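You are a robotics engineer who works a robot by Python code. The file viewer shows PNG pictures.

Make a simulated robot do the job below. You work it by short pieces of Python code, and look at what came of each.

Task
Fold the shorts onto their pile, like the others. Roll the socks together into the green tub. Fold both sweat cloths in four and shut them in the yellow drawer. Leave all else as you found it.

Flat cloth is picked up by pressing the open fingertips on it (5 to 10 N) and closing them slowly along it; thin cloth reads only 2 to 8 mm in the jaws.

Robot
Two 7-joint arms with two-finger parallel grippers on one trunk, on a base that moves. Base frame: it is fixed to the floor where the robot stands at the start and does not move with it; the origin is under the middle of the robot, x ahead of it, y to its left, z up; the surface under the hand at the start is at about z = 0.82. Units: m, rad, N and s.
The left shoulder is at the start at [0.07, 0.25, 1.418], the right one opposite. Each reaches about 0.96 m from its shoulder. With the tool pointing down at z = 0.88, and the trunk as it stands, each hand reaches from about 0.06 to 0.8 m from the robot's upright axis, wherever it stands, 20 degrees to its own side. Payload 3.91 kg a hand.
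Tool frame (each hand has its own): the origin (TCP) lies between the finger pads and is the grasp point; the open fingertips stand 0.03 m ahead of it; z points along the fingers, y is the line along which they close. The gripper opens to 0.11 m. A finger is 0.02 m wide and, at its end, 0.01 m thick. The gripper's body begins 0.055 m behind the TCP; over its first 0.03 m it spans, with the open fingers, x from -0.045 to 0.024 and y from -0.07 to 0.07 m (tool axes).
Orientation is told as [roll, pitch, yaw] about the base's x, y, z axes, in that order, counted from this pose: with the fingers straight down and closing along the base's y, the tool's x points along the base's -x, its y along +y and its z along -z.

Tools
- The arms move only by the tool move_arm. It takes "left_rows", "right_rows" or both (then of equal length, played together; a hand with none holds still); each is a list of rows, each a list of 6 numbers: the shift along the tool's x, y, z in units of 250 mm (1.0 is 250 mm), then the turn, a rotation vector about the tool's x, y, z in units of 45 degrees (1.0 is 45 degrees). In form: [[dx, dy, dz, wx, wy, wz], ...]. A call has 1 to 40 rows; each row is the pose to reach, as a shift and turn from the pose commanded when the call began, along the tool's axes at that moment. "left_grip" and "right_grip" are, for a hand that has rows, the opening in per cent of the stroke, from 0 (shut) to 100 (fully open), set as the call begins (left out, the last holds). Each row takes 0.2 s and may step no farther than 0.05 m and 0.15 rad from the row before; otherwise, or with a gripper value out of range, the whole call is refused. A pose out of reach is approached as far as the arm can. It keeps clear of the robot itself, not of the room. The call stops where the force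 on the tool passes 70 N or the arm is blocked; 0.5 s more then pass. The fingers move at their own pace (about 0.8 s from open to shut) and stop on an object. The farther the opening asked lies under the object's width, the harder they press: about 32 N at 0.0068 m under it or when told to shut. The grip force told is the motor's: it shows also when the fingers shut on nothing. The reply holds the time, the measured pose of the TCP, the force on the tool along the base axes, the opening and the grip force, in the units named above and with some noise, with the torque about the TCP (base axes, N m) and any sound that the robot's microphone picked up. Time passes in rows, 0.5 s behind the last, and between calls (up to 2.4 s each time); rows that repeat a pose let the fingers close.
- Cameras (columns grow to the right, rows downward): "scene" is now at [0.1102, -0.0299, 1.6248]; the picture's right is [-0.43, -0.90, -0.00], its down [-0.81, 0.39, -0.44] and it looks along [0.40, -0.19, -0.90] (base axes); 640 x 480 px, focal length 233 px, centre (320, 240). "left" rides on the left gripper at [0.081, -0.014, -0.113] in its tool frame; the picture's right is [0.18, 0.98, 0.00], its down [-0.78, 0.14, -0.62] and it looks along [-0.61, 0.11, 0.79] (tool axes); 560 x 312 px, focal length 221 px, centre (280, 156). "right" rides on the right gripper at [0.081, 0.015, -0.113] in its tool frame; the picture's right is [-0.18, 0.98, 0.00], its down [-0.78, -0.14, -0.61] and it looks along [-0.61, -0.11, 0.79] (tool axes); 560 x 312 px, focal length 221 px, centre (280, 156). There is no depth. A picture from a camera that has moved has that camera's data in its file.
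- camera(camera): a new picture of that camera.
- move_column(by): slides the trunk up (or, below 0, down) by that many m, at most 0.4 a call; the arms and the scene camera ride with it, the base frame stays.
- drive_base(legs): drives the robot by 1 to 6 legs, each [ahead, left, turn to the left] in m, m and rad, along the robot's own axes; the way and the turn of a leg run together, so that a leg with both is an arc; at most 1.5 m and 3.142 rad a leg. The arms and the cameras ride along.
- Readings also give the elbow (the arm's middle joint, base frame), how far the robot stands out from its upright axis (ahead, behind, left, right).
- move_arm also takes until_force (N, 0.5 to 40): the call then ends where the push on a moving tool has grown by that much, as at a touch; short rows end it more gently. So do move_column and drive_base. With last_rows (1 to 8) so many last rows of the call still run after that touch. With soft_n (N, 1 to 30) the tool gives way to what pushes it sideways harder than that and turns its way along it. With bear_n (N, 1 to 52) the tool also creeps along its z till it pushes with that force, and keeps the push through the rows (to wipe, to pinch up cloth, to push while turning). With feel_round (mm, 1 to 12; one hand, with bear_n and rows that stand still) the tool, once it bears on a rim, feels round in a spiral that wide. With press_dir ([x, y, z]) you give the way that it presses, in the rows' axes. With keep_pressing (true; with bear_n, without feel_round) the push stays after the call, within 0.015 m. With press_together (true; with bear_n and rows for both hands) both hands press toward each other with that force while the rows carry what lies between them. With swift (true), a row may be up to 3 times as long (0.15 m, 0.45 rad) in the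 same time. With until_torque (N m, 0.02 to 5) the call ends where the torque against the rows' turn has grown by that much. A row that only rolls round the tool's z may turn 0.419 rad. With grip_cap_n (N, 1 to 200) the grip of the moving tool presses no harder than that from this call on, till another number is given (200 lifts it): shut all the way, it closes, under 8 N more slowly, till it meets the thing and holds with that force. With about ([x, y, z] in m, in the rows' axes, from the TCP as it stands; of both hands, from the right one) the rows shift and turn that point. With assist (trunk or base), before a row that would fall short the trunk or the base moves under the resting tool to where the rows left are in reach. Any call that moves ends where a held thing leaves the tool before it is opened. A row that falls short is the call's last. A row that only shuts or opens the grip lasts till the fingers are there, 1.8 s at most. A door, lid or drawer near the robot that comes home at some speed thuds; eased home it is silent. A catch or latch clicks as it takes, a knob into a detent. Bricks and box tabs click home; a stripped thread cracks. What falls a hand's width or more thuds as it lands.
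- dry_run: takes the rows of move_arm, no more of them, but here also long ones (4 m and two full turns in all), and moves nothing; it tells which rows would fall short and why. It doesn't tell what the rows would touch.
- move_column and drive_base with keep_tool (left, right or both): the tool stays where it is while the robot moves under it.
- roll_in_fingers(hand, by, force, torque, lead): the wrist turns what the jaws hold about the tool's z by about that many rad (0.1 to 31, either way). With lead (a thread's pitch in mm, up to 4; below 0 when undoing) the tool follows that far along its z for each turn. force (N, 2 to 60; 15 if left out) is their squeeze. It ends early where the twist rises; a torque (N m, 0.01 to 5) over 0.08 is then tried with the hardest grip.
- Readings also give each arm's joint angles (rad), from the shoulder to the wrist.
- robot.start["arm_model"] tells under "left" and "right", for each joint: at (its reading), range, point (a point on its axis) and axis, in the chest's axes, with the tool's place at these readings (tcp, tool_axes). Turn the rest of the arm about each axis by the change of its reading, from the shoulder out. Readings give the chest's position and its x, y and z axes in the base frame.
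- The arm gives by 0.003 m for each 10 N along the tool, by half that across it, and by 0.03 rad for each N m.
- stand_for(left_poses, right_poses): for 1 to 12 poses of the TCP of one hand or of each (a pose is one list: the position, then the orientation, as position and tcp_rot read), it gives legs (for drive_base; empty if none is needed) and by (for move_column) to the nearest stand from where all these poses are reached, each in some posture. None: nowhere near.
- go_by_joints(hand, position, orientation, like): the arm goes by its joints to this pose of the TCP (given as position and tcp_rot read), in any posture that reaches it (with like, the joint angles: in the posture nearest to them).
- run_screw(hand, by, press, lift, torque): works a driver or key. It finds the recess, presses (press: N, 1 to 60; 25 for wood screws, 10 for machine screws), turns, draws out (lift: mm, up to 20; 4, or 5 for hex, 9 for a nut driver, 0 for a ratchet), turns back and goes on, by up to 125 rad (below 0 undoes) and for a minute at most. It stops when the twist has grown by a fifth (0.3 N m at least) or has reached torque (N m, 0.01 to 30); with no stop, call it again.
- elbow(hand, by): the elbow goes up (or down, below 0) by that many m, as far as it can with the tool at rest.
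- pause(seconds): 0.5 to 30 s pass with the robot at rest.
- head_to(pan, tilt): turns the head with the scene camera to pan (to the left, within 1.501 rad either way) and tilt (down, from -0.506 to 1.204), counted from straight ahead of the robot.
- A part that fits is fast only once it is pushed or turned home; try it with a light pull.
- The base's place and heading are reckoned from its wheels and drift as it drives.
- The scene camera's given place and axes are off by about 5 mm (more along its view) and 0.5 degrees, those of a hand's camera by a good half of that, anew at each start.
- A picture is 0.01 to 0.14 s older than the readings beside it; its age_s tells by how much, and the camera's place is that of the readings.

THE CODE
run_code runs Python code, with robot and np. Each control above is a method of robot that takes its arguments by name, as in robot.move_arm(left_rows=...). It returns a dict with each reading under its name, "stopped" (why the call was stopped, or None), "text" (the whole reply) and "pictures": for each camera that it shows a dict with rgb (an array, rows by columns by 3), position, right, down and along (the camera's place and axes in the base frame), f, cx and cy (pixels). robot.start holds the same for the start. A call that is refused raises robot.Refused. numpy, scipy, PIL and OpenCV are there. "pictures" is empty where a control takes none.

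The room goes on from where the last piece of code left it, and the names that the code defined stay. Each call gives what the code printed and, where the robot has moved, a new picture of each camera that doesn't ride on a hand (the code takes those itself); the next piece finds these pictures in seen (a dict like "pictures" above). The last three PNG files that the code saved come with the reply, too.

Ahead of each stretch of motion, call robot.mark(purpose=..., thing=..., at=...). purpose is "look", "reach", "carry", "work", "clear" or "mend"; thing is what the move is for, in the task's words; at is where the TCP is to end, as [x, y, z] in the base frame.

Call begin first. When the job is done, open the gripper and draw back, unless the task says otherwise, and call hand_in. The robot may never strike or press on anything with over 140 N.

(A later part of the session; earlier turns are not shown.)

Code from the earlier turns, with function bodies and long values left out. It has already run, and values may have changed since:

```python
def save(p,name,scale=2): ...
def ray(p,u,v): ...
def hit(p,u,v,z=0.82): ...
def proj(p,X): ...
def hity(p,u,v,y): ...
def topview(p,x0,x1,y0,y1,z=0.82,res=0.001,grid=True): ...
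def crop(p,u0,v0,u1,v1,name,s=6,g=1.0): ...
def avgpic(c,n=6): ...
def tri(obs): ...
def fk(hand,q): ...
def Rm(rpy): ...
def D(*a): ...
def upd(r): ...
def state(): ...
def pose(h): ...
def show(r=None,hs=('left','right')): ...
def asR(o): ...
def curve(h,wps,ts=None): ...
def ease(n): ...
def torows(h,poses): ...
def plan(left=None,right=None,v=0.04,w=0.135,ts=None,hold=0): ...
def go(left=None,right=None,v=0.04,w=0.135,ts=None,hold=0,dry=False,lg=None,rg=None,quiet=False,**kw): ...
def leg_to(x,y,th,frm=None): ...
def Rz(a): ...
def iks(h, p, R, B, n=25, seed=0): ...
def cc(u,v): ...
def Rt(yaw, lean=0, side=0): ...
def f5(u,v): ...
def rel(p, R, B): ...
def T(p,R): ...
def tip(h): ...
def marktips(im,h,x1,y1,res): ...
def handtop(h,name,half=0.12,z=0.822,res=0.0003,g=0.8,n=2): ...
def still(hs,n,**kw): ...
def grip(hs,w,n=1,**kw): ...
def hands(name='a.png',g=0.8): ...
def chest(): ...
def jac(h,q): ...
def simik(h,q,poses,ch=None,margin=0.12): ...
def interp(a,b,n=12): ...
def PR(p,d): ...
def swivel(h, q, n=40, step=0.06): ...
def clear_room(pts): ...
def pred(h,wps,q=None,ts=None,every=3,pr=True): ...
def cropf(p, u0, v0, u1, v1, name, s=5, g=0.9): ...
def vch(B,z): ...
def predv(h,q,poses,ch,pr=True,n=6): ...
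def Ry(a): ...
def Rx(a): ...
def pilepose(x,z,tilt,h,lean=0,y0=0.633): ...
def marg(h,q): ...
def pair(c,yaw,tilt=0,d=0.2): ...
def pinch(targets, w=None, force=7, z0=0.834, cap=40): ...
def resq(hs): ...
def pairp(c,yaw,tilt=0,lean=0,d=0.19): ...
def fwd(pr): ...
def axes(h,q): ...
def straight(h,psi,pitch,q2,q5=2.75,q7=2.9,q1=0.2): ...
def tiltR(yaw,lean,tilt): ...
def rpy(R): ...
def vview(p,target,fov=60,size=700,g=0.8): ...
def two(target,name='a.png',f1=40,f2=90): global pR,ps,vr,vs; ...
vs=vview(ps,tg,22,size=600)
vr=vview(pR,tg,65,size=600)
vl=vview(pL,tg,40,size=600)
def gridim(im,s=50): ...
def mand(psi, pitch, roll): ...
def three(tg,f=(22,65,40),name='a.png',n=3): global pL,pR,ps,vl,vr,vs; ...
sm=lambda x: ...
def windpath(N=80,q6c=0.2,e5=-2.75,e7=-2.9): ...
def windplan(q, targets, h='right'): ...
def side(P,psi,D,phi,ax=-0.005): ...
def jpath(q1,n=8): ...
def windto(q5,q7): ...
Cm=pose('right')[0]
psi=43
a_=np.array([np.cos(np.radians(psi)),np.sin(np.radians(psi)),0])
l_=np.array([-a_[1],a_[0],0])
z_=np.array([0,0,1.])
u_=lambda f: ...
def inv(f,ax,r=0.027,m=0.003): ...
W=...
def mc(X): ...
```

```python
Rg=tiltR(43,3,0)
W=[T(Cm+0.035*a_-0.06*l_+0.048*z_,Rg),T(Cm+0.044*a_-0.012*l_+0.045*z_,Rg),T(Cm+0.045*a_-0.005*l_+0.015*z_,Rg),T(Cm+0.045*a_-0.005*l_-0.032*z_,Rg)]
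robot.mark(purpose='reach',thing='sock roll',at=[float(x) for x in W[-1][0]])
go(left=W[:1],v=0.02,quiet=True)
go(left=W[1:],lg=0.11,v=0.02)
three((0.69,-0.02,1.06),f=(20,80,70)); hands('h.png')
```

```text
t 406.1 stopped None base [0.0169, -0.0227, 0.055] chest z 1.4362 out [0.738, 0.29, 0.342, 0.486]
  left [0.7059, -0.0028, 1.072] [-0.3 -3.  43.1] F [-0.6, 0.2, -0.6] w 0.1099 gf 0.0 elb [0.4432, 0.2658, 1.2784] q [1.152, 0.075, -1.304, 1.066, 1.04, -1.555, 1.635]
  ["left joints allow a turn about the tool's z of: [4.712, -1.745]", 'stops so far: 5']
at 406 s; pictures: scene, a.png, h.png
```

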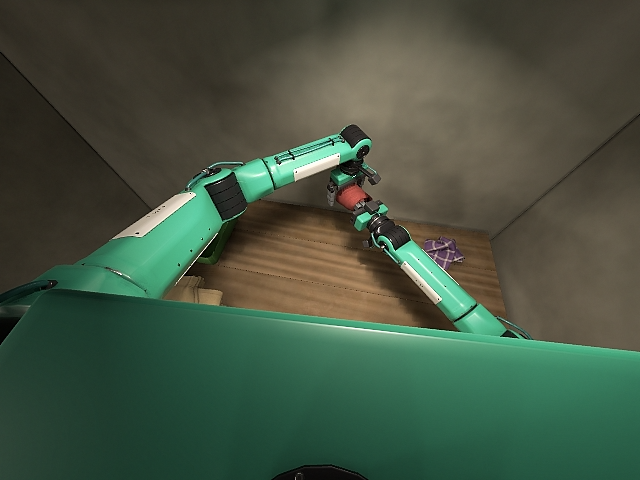

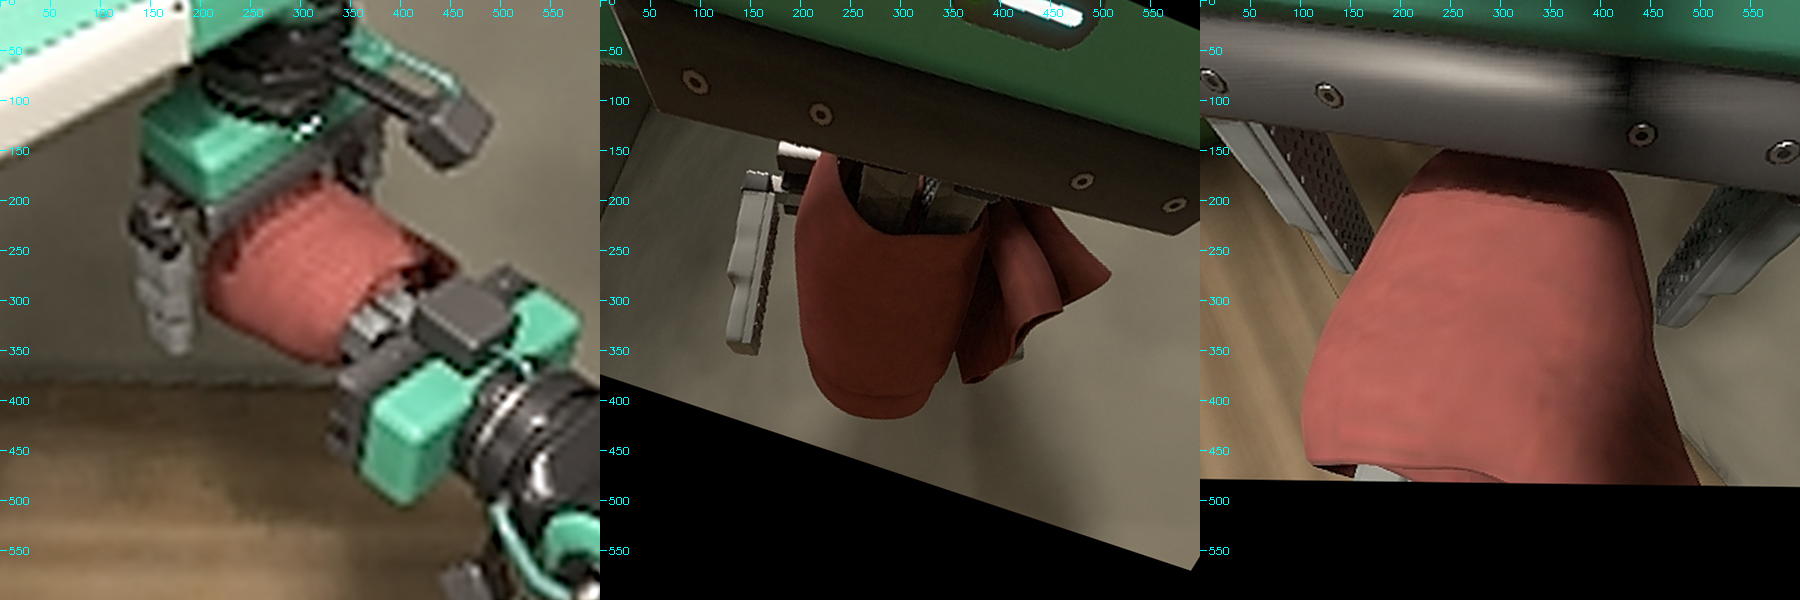

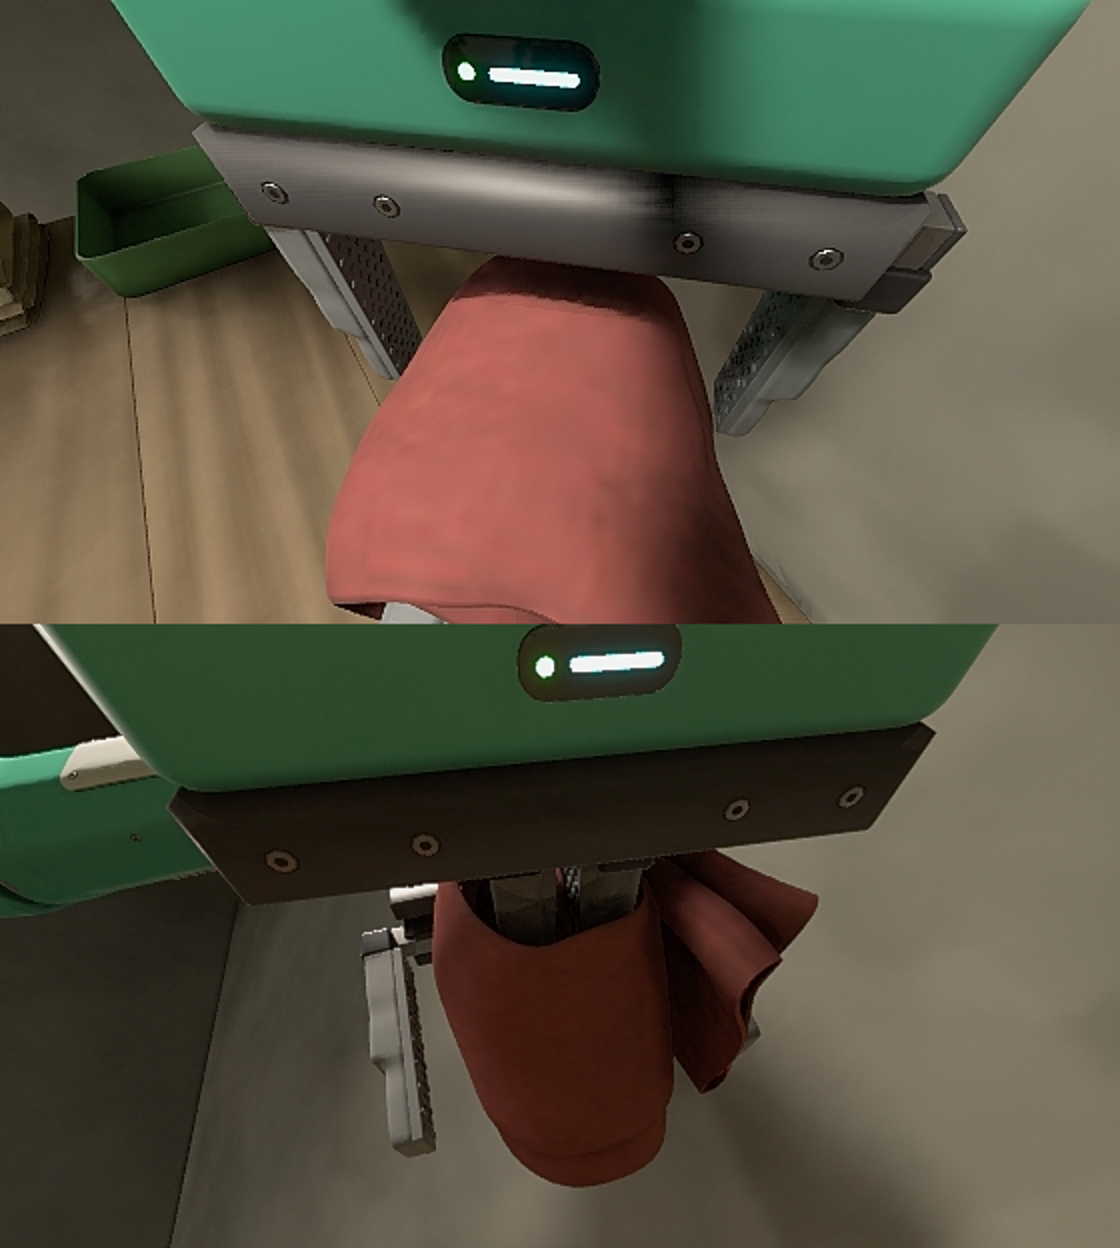

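```python
go(left=[T(Cm+0.042*a_-0.003*l_-0.036*z_,Rg)],lg=0.0,v=0.01,grip_cap_n=15)
three((0.69,-0.02,1.06),f=(20,80,70)); hands('h.png')
show()
```

```text
t 407.3 stopped None base [0.0169, -0.0227, 0.055] chest z 1.4362 out [0.734, 0.29, 0.338, 0.486]
  left [0.7029, -0.0047, 1.068] [ 0.5 -2.9 42.7] F [-0.5, -0.3, -0.2] w 0.0884 gf 0.0 elb [0.4455, 0.2611, 1.2782] q [1.148, 0.065, -1.307, 1.056, 1.038, -1.562, 1.63]
  ["left joints allow a turn about the tool's z of: [4.712, -1.745]", 'stops so far: 5']
t 407.3 stopped None base [0.0169, -0.0227, 0.055] chest z 1.4362 out [0.734, 0.29, 0.338, 0.486]
  left [0.7029, -0.0047, 1.068] [ 0.5 -2.9 42.7] F [-0.5, -0.3, -0.2] w 0.0884 gf 0.0 elb [0.4455, 0.2611, 1.2782] q [1.148, 0.065, -1.307, 1.056, 1.038, -1.562, 1.63]
  right [0.6711, -0.0321, 1.0738] [ 89.1 -83.8 -46.1] F [0.3, 0.6, 0.8] w 0.0041 gf 31.8 elb [0.249, -0.4062, 1.0913] q [0.34, 0.419, -0.759, 1.602, -2.611, 0.003, -3.033]
  ["left joints allow a turn about the tool's z of: [4.712, -1.745]", 'stops so far: 5']
at 412 s; pictures: scene, a.png, h.png
```

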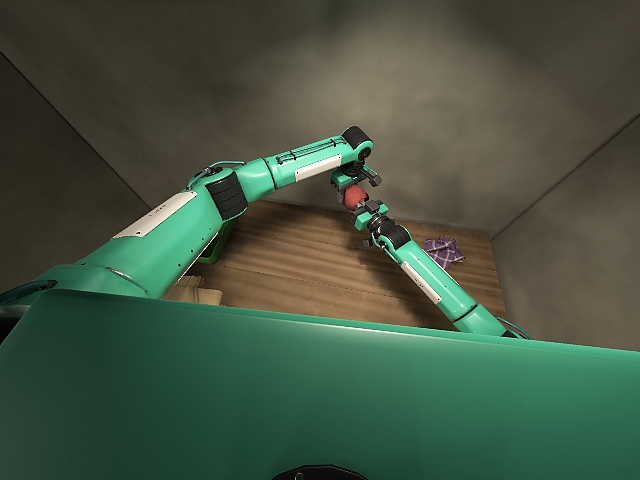

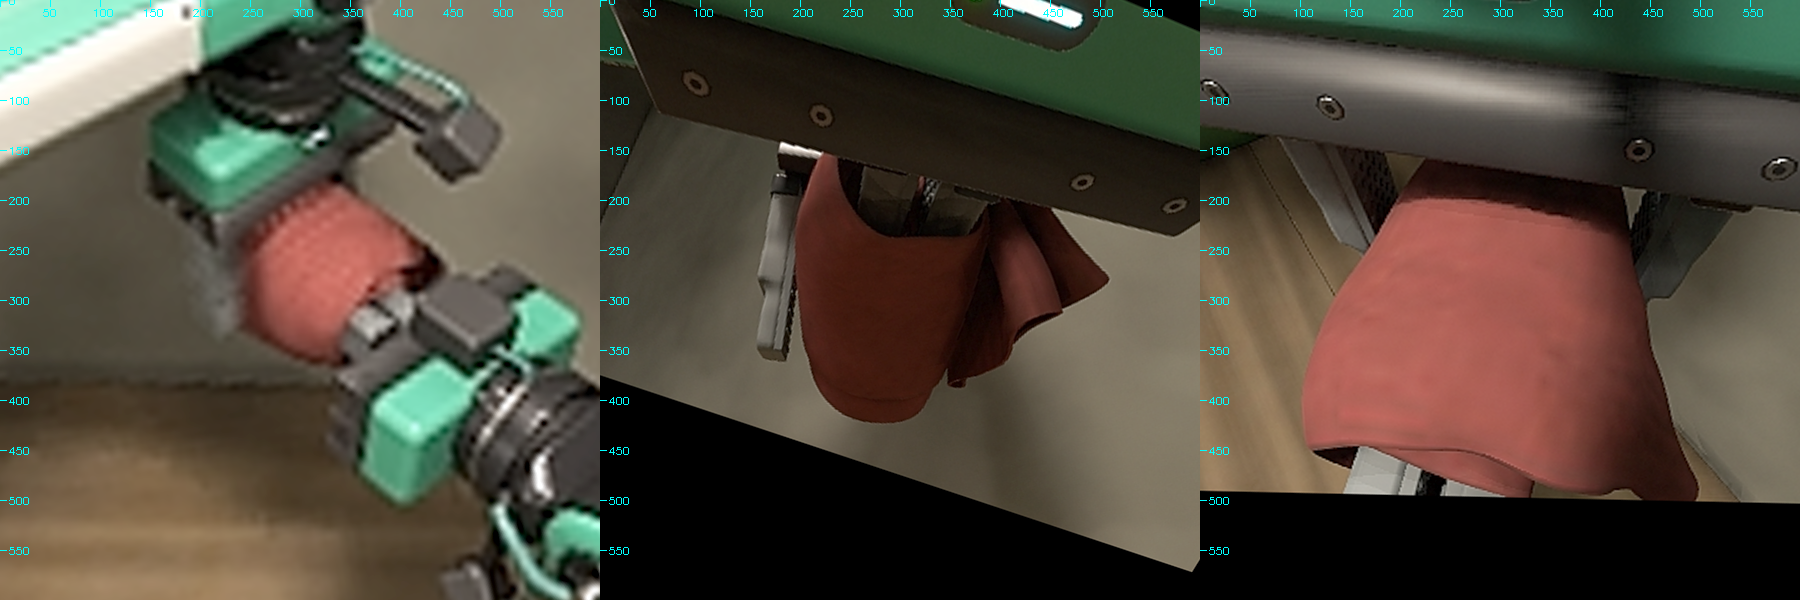

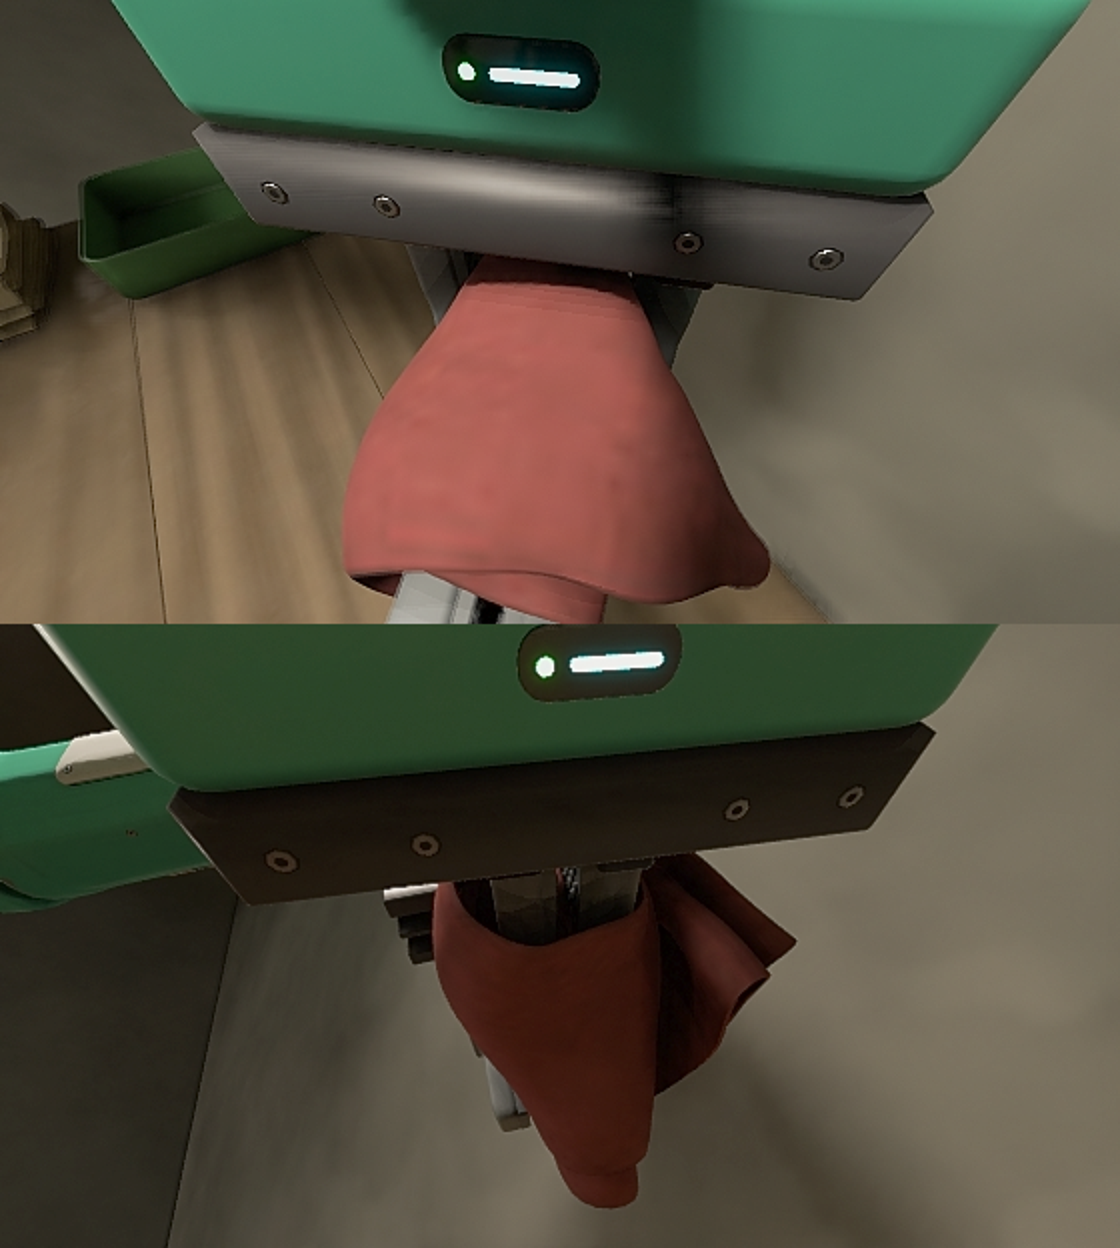

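```python
r=upd(robot.pause(seconds=0.5)); show(r)
three((0.69,-0.02,1.06),f=(20,80,70))
```

```text
t 412.4 stopped None base [0.0169, -0.0227, 0.055] chest z 1.4344 out [0.733, 0.29, 0.34, 0.486]
  left [0.7012, -0.0057, 1.0697] [ 0.5 -3.3 42.9] F [-2.4, 2.7, 1.2] w 0.038 gf 14.5 elb [0.445, 0.265, 1.276] q [1.159, 0.072, -1.326, 1.066, 1.052, -1.557, 1.644]
  right [0.6712, -0.0348, 1.0736] [ 88.9 -84.  -45.9] F [2.0, -2.2, 0.2] w 0.0039 gf 32.1 elb [0.2534, -0.4057, 1.089] q [0.339, 0.417, -0.754, 1.604, -2.615, 0.009, -3.035]
  ['stops so far: 5']
at 413 s; pictures: scene, a.png
```

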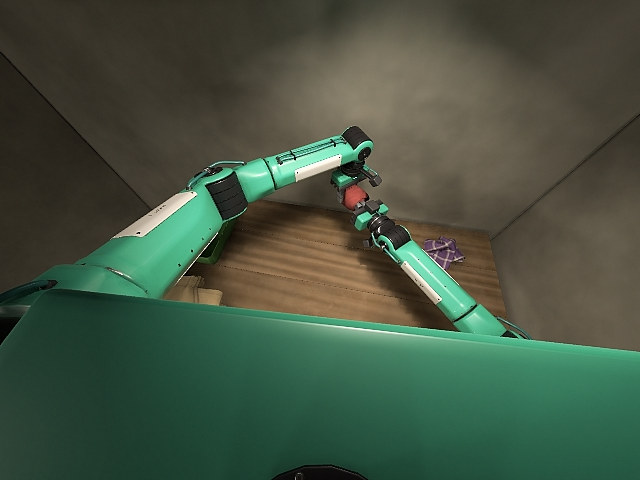

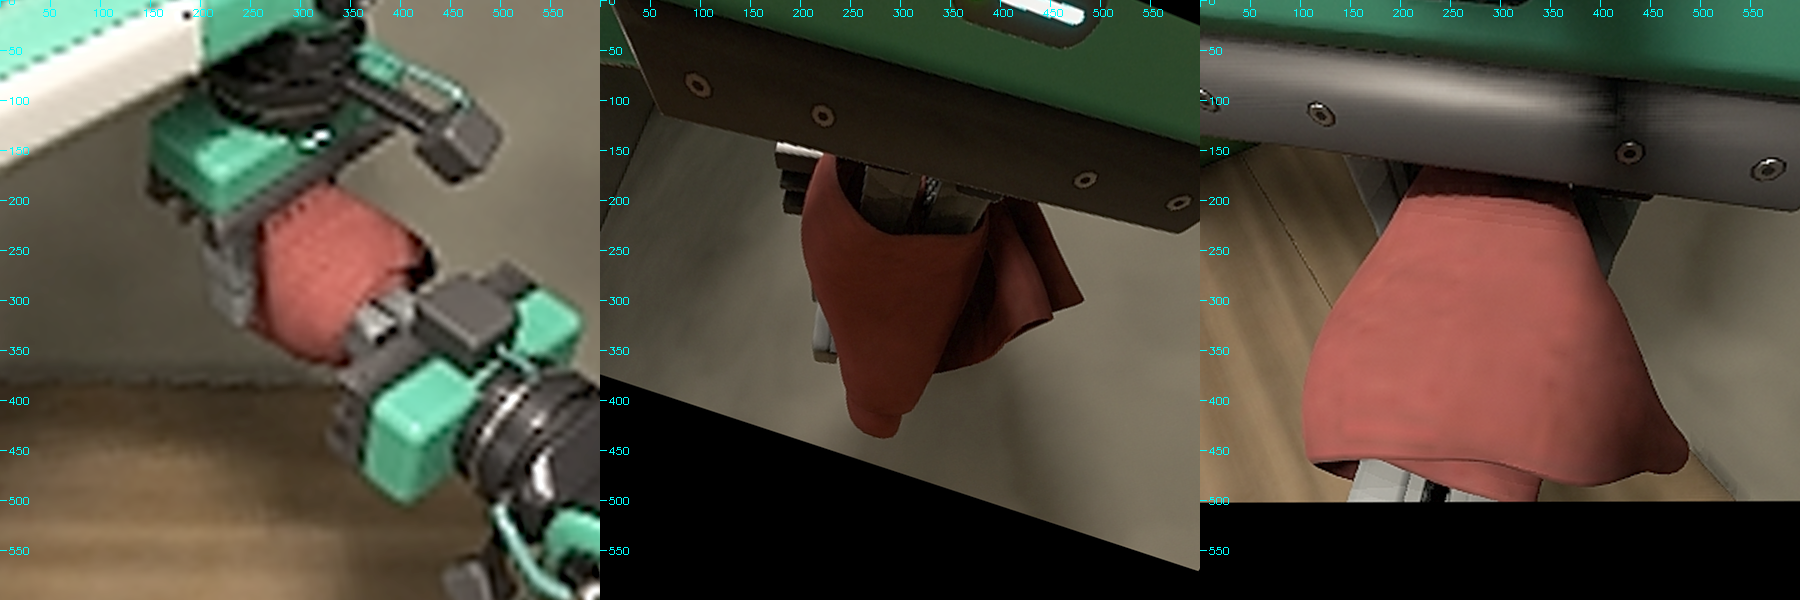

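```python
P,R=pose('right')
for ro in (0.1,0.3):
    W=[(P-0.012*R[:,2],R@Rz(0.02)),(P-0.06*R[:,2],R@Rz(ro*0.5)),(P-0.1*R[:,2],R@Rz(ro))]
    pred('right',W,every=1); go(right=W,dry=True,v=0.015)
```

```text
right [ 0.647 -0.058  1.074] q [ 0.28  0.49 -0.73  1.68 -2.72 -0.   -2.88] elb [ 0.23 -0.43  1.09] gap 0.123 err 0.000 0.000
   right [ 0.622 -0.08   1.074] q [ 0.21  0.54 -0.7   1.76 -2.71 -0.01 -2.87] elb [ 0.21 -0.45  1.1 ] gap 0.101 err 0.000 0.000
   right [ 0.598 -0.103  1.074] q [ 0.14  0.6  -0.67  1.82 -2.68 -0.03 -2.84] elb [ 0.18 -0.48  1.1 ] gap 0.079 err 0.000 0.000
8 rows: every row is in reach
   right [ 0.644 -0.06   1.074] q [ 0.27  0.49 -0.73  1.69 -2.67 -0.   -2.88] elb [ 0.23 -0.43  1.09] gap 0.121 err 0.000 0.000
   right [ 0.619 -0.084  1.074] q [ 0.2   0.55 -0.7   1.77 -2.61 -0.01 -2.83] elb [ 0.2  -0.46  1.1 ] gap 0.098 err 0.000 0.000
   right [ 0.598 -0.103  1.074] q [ 0.14  0.61 -0.68  1.82 -2.56 -0.03 -2.77] elb [ 0.18 -0.48  1.1 ] gap 0.078 err 0.000 0.000
9 rows: every row is in reach
at 413 s; pictures: scene
```

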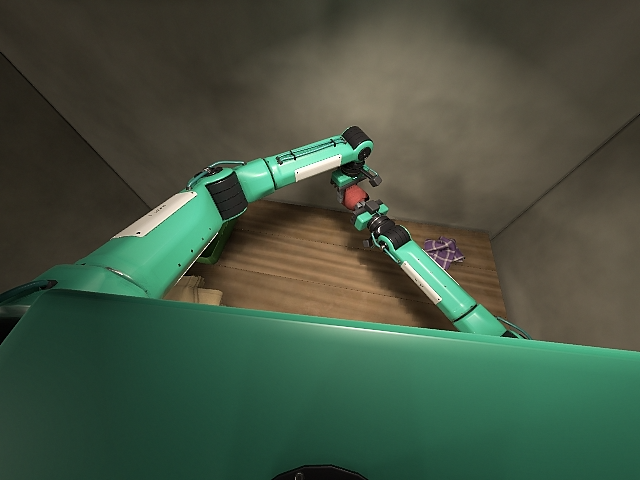

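```python
robot.mark(purpose='clear',thing='sock roll (draw the fingers out)',at=[float(x) for x in P-0.1*R[:,2]])
r=grip(('right',),0.0085,n=1); show(r)
go(right=[(P-0.014*R[:,2],R@Rz(0.03))],v=0.004,hold=2,quiet=True); show()
three((0.69,-0.02,1.06),f=(20,80,70))
```

```text
t 413.1 stopped None base [0.0169, -0.0227, 0.055] chest z 1.4344 out [0.733, 0.29, 0.34, 0.487]
  left [0.7014, -0.0056, 1.0696] [ 0.5 -3.2 43. ] F [-1.1, 3.5, 0.1] w 0.0383 gf 16.4 elb [0.445, 0.265, 1.276] q [1.159, 0.072, -1.326, 1.066, 1.052, -1.557, 1.644]
  right [0.6715, -0.0348, 1.0735] [ 88.6 -84.  -45.6] F [1.0, -3.5, 0.9] w 0.0047 gf 0.0 elb [0.249, -0.409, 1.0897] q [0.342, 0.419, -0.757, 1.602, -2.613, 0.007, -3.035]
  ["right joints allow a turn about the tool's z of: [6.283, -0.175]", 'stops so far: 5']
t 415.7 stopped None base [0.0169, -0.0227, 0.055] chest z 1.4344 out [0.735, 0.29, 0.339, 0.496]
  left [0.7043, -0.006, 1.0683] [ 0.5 -3.  43. ] F [1.9, 1.3, 0.9] w 0.007 gf 15.0 elb [0.4419, 0.2626, 1.2782] q [1.159, 0.068, -1.321, 1.058, 1.054, -1.555, 1.639]
  right [0.6606, -0.0424, 1.0721] [ 88.1 -82.5 -44.8] F [-1.5, -2.4, -0.3] w 0.0072 gf 0.0 elb [0.2403, -0.4183, 1.0913] q [0.314, 0.443, -0.749, 1.639, -2.601, 0.009, -3.021]
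  ["right joints allow a turn about the tool's z of: [6.283, -0.175]", 'stops so far: 5']
at 416 s; pictures: scene, a.png
```

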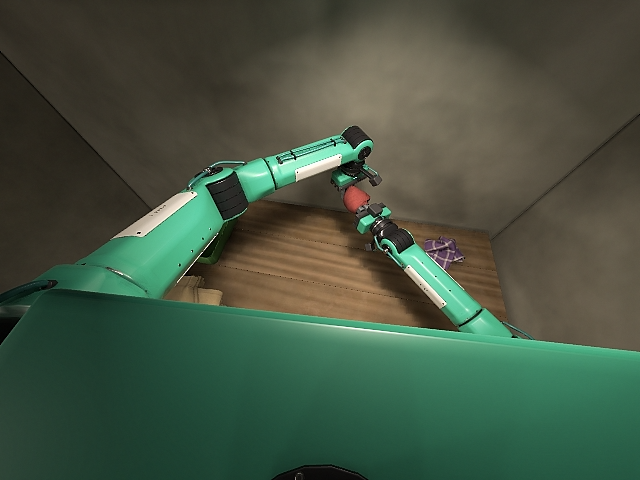

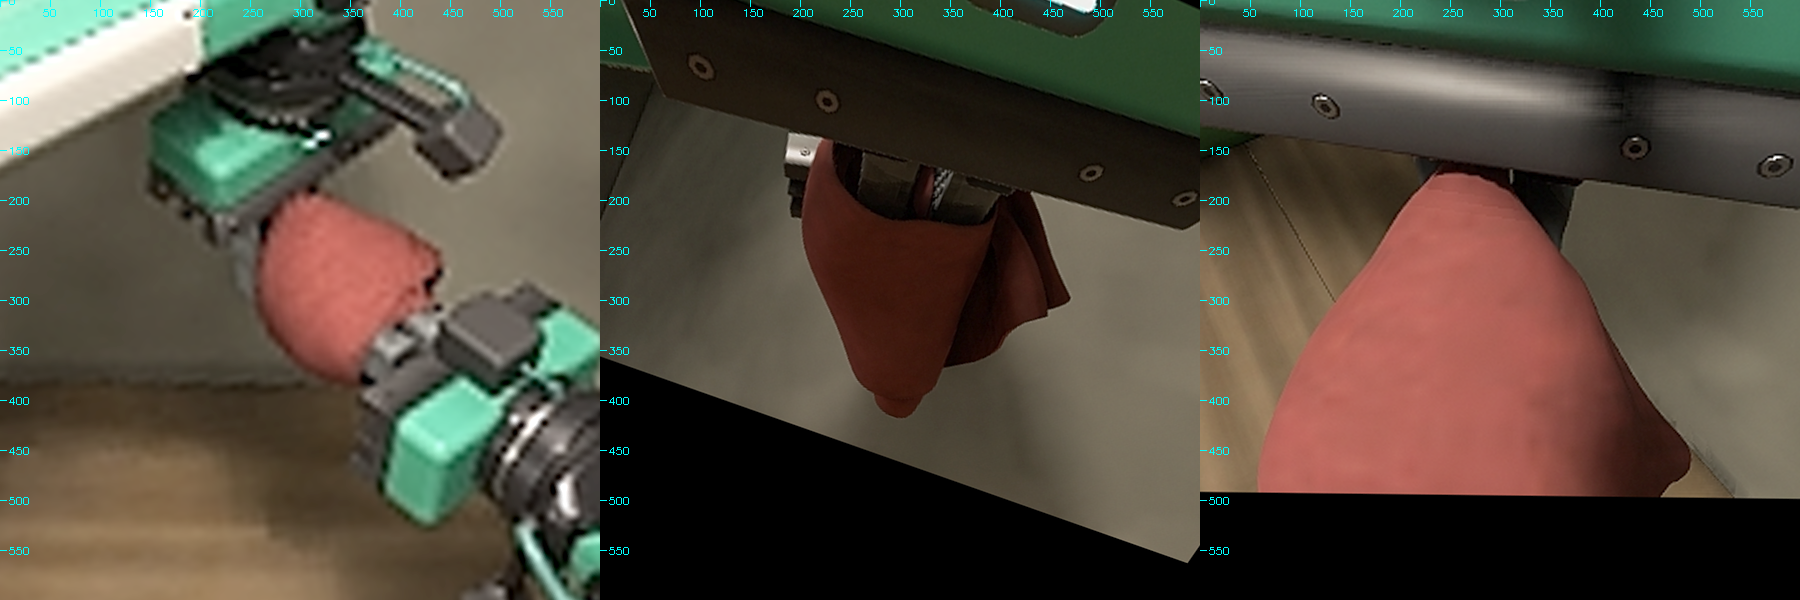

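```python
go(right=[(P-0.03*R[:,2],R@Rz(0.3))],v=0.004,hold=1,quiet=True,rg=0.0065); show()
three((0.68,-0.03,1.06),f=(20,80,70)); hands('h.png')
```

```text
t 417.1 stopped None base [0.0169, -0.0227, 0.055] chest z 1.4344 out [0.733, 0.29, 0.337, 0.504]
  left [0.7, -0.0075, 1.0687] [ 0.6 -3.1 42.8] F [-2.3, -2.4, 0.3] w 0.0059 gf 15.5 elb [0.4458, 0.2624, 1.2801] q [1.159, 0.065, -1.325, 1.059, 1.052, -1.559, 1.642]
  right [0.6501, -0.0531, 1.0743] [ 89.8 -66.6 -47. ] F [1.0, 2.7, 0.0] w 0.0066 gf 0.0 elb [0.2289, -0.4276, 1.0895] q [0.278, 0.464, -0.724, 1.681, -2.466, 0.014, -2.883]
  ["right joints allow a turn about the tool's z of: [6.109, -0.524]", 'stops so far: 5']
at 418 s; pictures: scene, a.png, h.png
```

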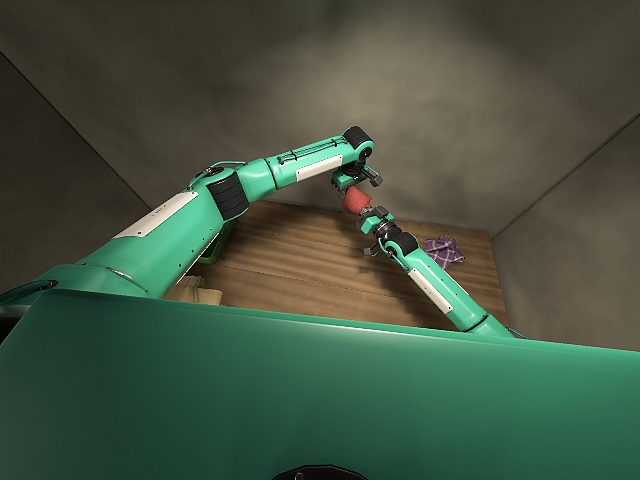

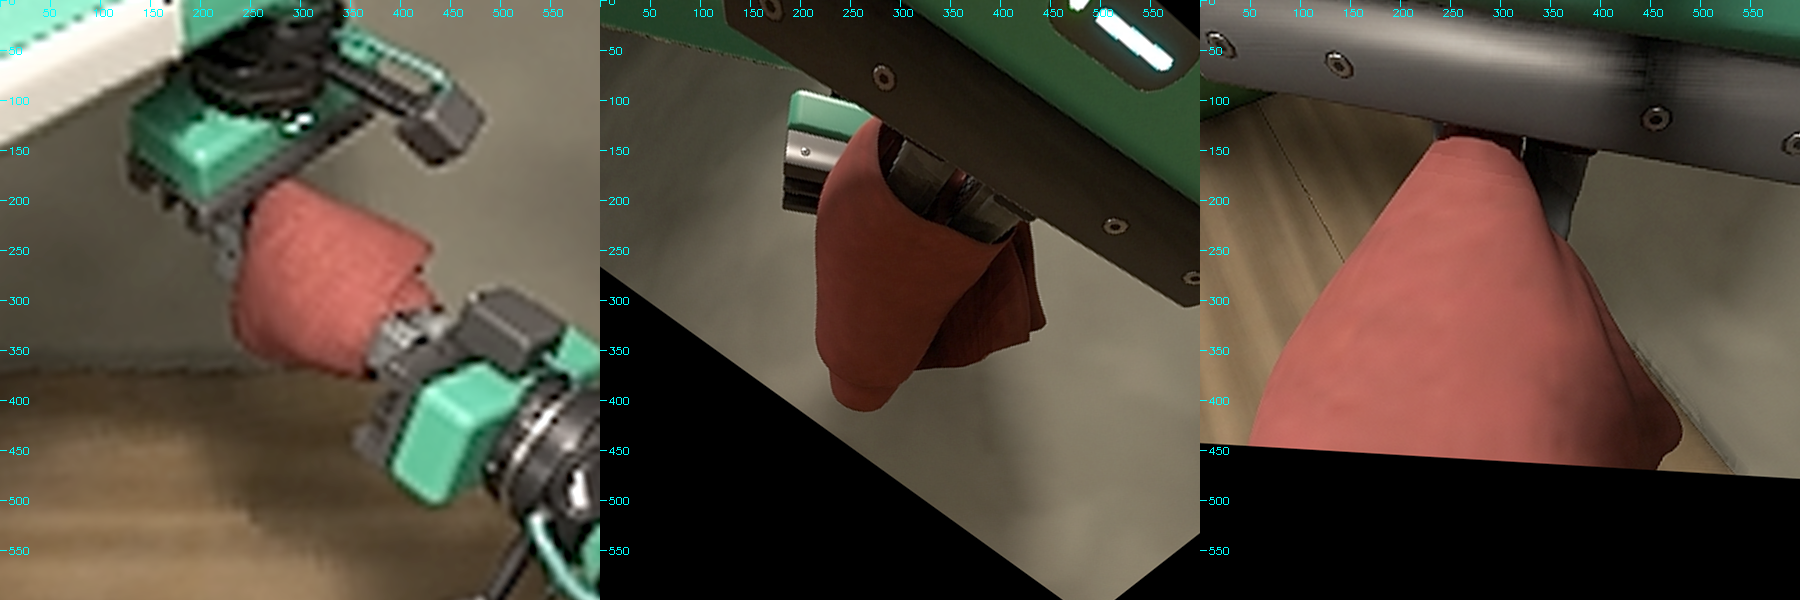

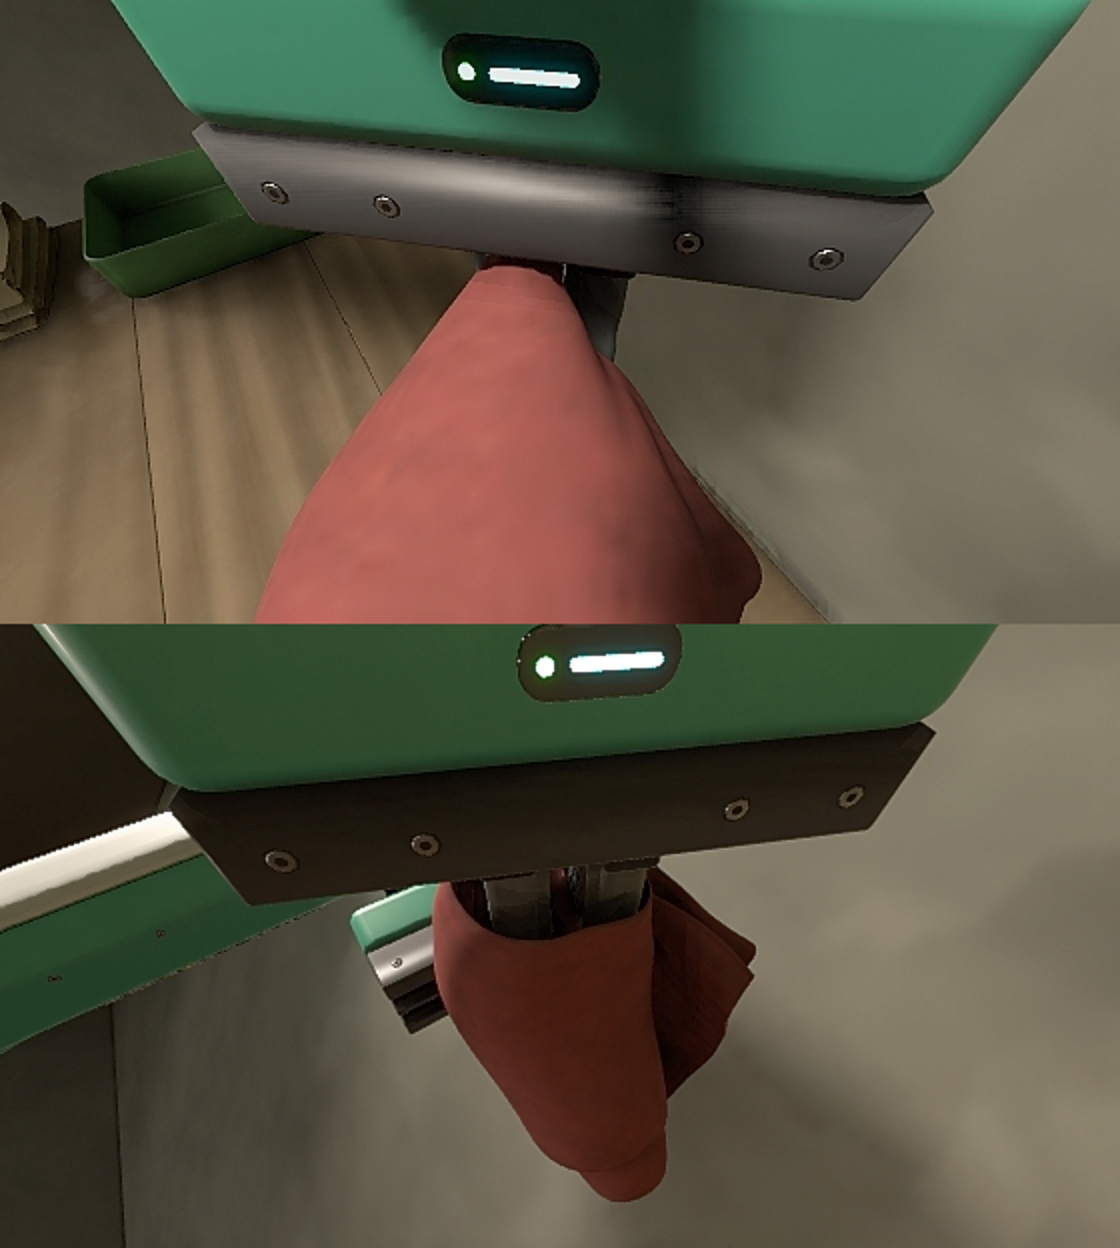

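```python
robot.mark(purpose='work',thing='sock roll (loosen it on the fingers)',at=[float(x) for x in P-0.016*R[:,2]])
go(right=[(P-0.016*R[:,2],R@Rz(0.3))],v=0.008,hold=2,quiet=True,rg=0.016); show()
three((0.68,-0.03,1.06),f=(20,80,70),name='b.png')
r=grip(('right',),0.0075,n=1); show()
three((0.68,-0.03,1.06),f=(20,80,70))
```

```text
t 419.1 stopped None base [0.0169, -0.0227, 0.055] chest z 1.4344 out [0.734, 0.29, 0.338, 0.498]
  left [0.7039, -0.006, 1.0683] [ 0.5 -3.  42.9] F [0.8, 0.1, 0.3] w 0.0059 gf 14.8 elb [0.4458, 0.2624, 1.2801] q [1.159, 0.066, -1.323, 1.056, 1.054, -1.557, 1.639]
  right [0.6583, -0.0461, 1.075] [ 89.7 -66.4 -46.8] F [0.1, 0.0, 1.1] w 0.0142 gf 0.1 elb [0.2358, -0.4194, 1.0901] q [0.302, 0.45, -0.737, 1.653, -2.464, 0.01, -2.88]
  ["right joints allow a turn about the tool's z of: [6.109, -0.524]", 'stops so far: 5']
t 419.7 stopped None base [0.0169, -0.0227, 0.055] chest z 1.4344 out [0.734, 0.29, 0.338, 0.499]
  left [0.704, -0.0061, 1.0684] [ 0.5 -3.  42.9] F [1.0, 0.8, 0.0] w 0.0059 gf 14.7 elb [0.4458, 0.2624, 1.2801] q [1.159, 0.066, -1.321, 1.058, 1.054, -1.557, 1.639]
  right [0.6577, -0.0463, 1.0739] [ 89.8 -66.9 -46.8] F [-1.4, -0.1, -0.7] w 0.0069 gf 0.4 elb [0.2364, -0.4223, 1.0902] q [0.304, 0.452, -0.742, 1.651, -2.466, 0.007, -2.883]
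  ["right joints allow a turn about the tool's z of: [6.109, -0.524]", 'stops so far: 5']
at 420 s; pictures: scene, b.png, a.png
```

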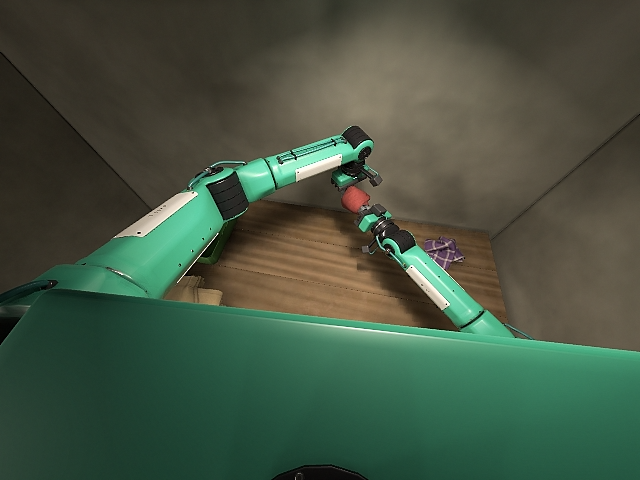

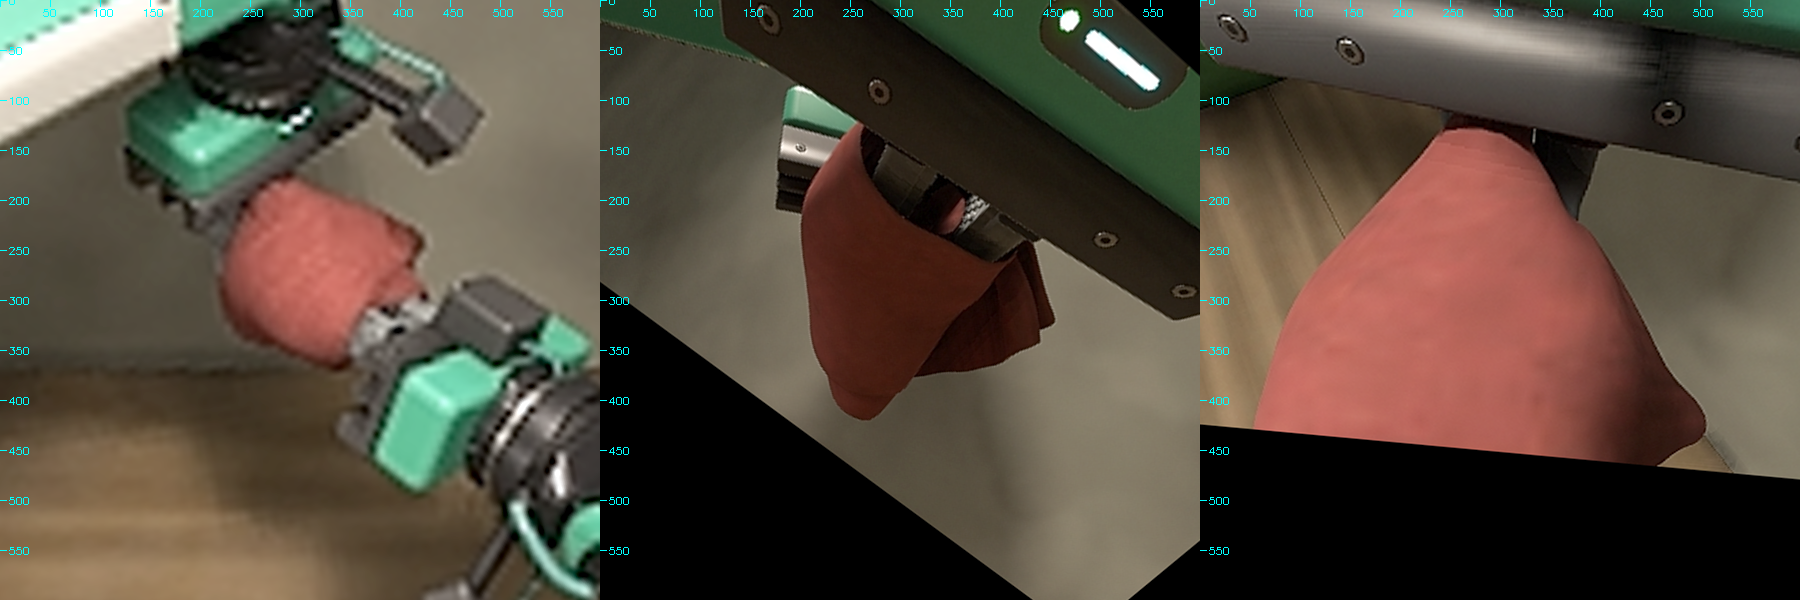

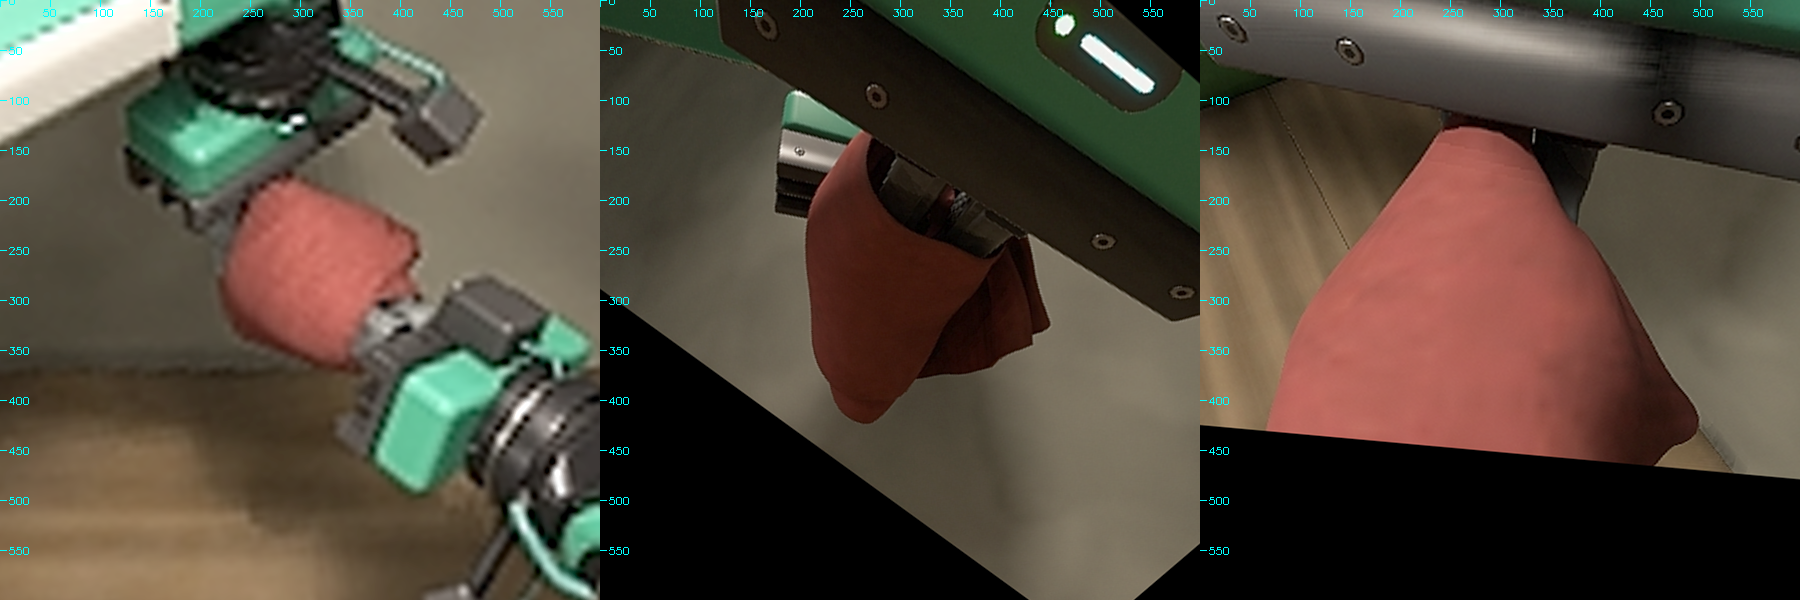

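```python
robot.mark(purpose='clear',thing='sock roll (draw the fingers out)',at=[float(x) for x in P-0.1*R[:,2]])
go(right=[(P-0.038*R[:,2],R@Rz(0.4))],v=0.005,hold=1,quiet=True); show()
three((0.68,-0.03,1.06),f=(20,80,70)); hands('h.png')
```

```text
t 421.7 stopped None base [0.0169, -0.0227, 0.055] chest z 1.4344 out [0.733, 0.29, 0.337, 0.509]
  left [0.703, -0.0081, 1.0683] [ 0.5 -3.1 42.9] F [-4.0, -2.0, 0.2] w 0.0059 gf 15.3 elb [0.4458, 0.2624, 1.2801] q [1.159, 0.066, -1.325, 1.059, 1.052, -1.557, 1.642]
  right [0.6452, -0.0592, 1.0744] [ 89.7 -61.  -47.1] F [2.0, 2.5, 0.4] w 0.0068 gf 0.0 elb [0.2207, -0.4307, 1.0907] q [0.262, 0.48, -0.716, 1.696, -2.417, 0.01, -2.833]
  ["right joints allow a turn about the tool's z of: [6.283, -0.524]", 'stops so far: 5']
at 422 s; pictures: scene, a.png, h.png
```

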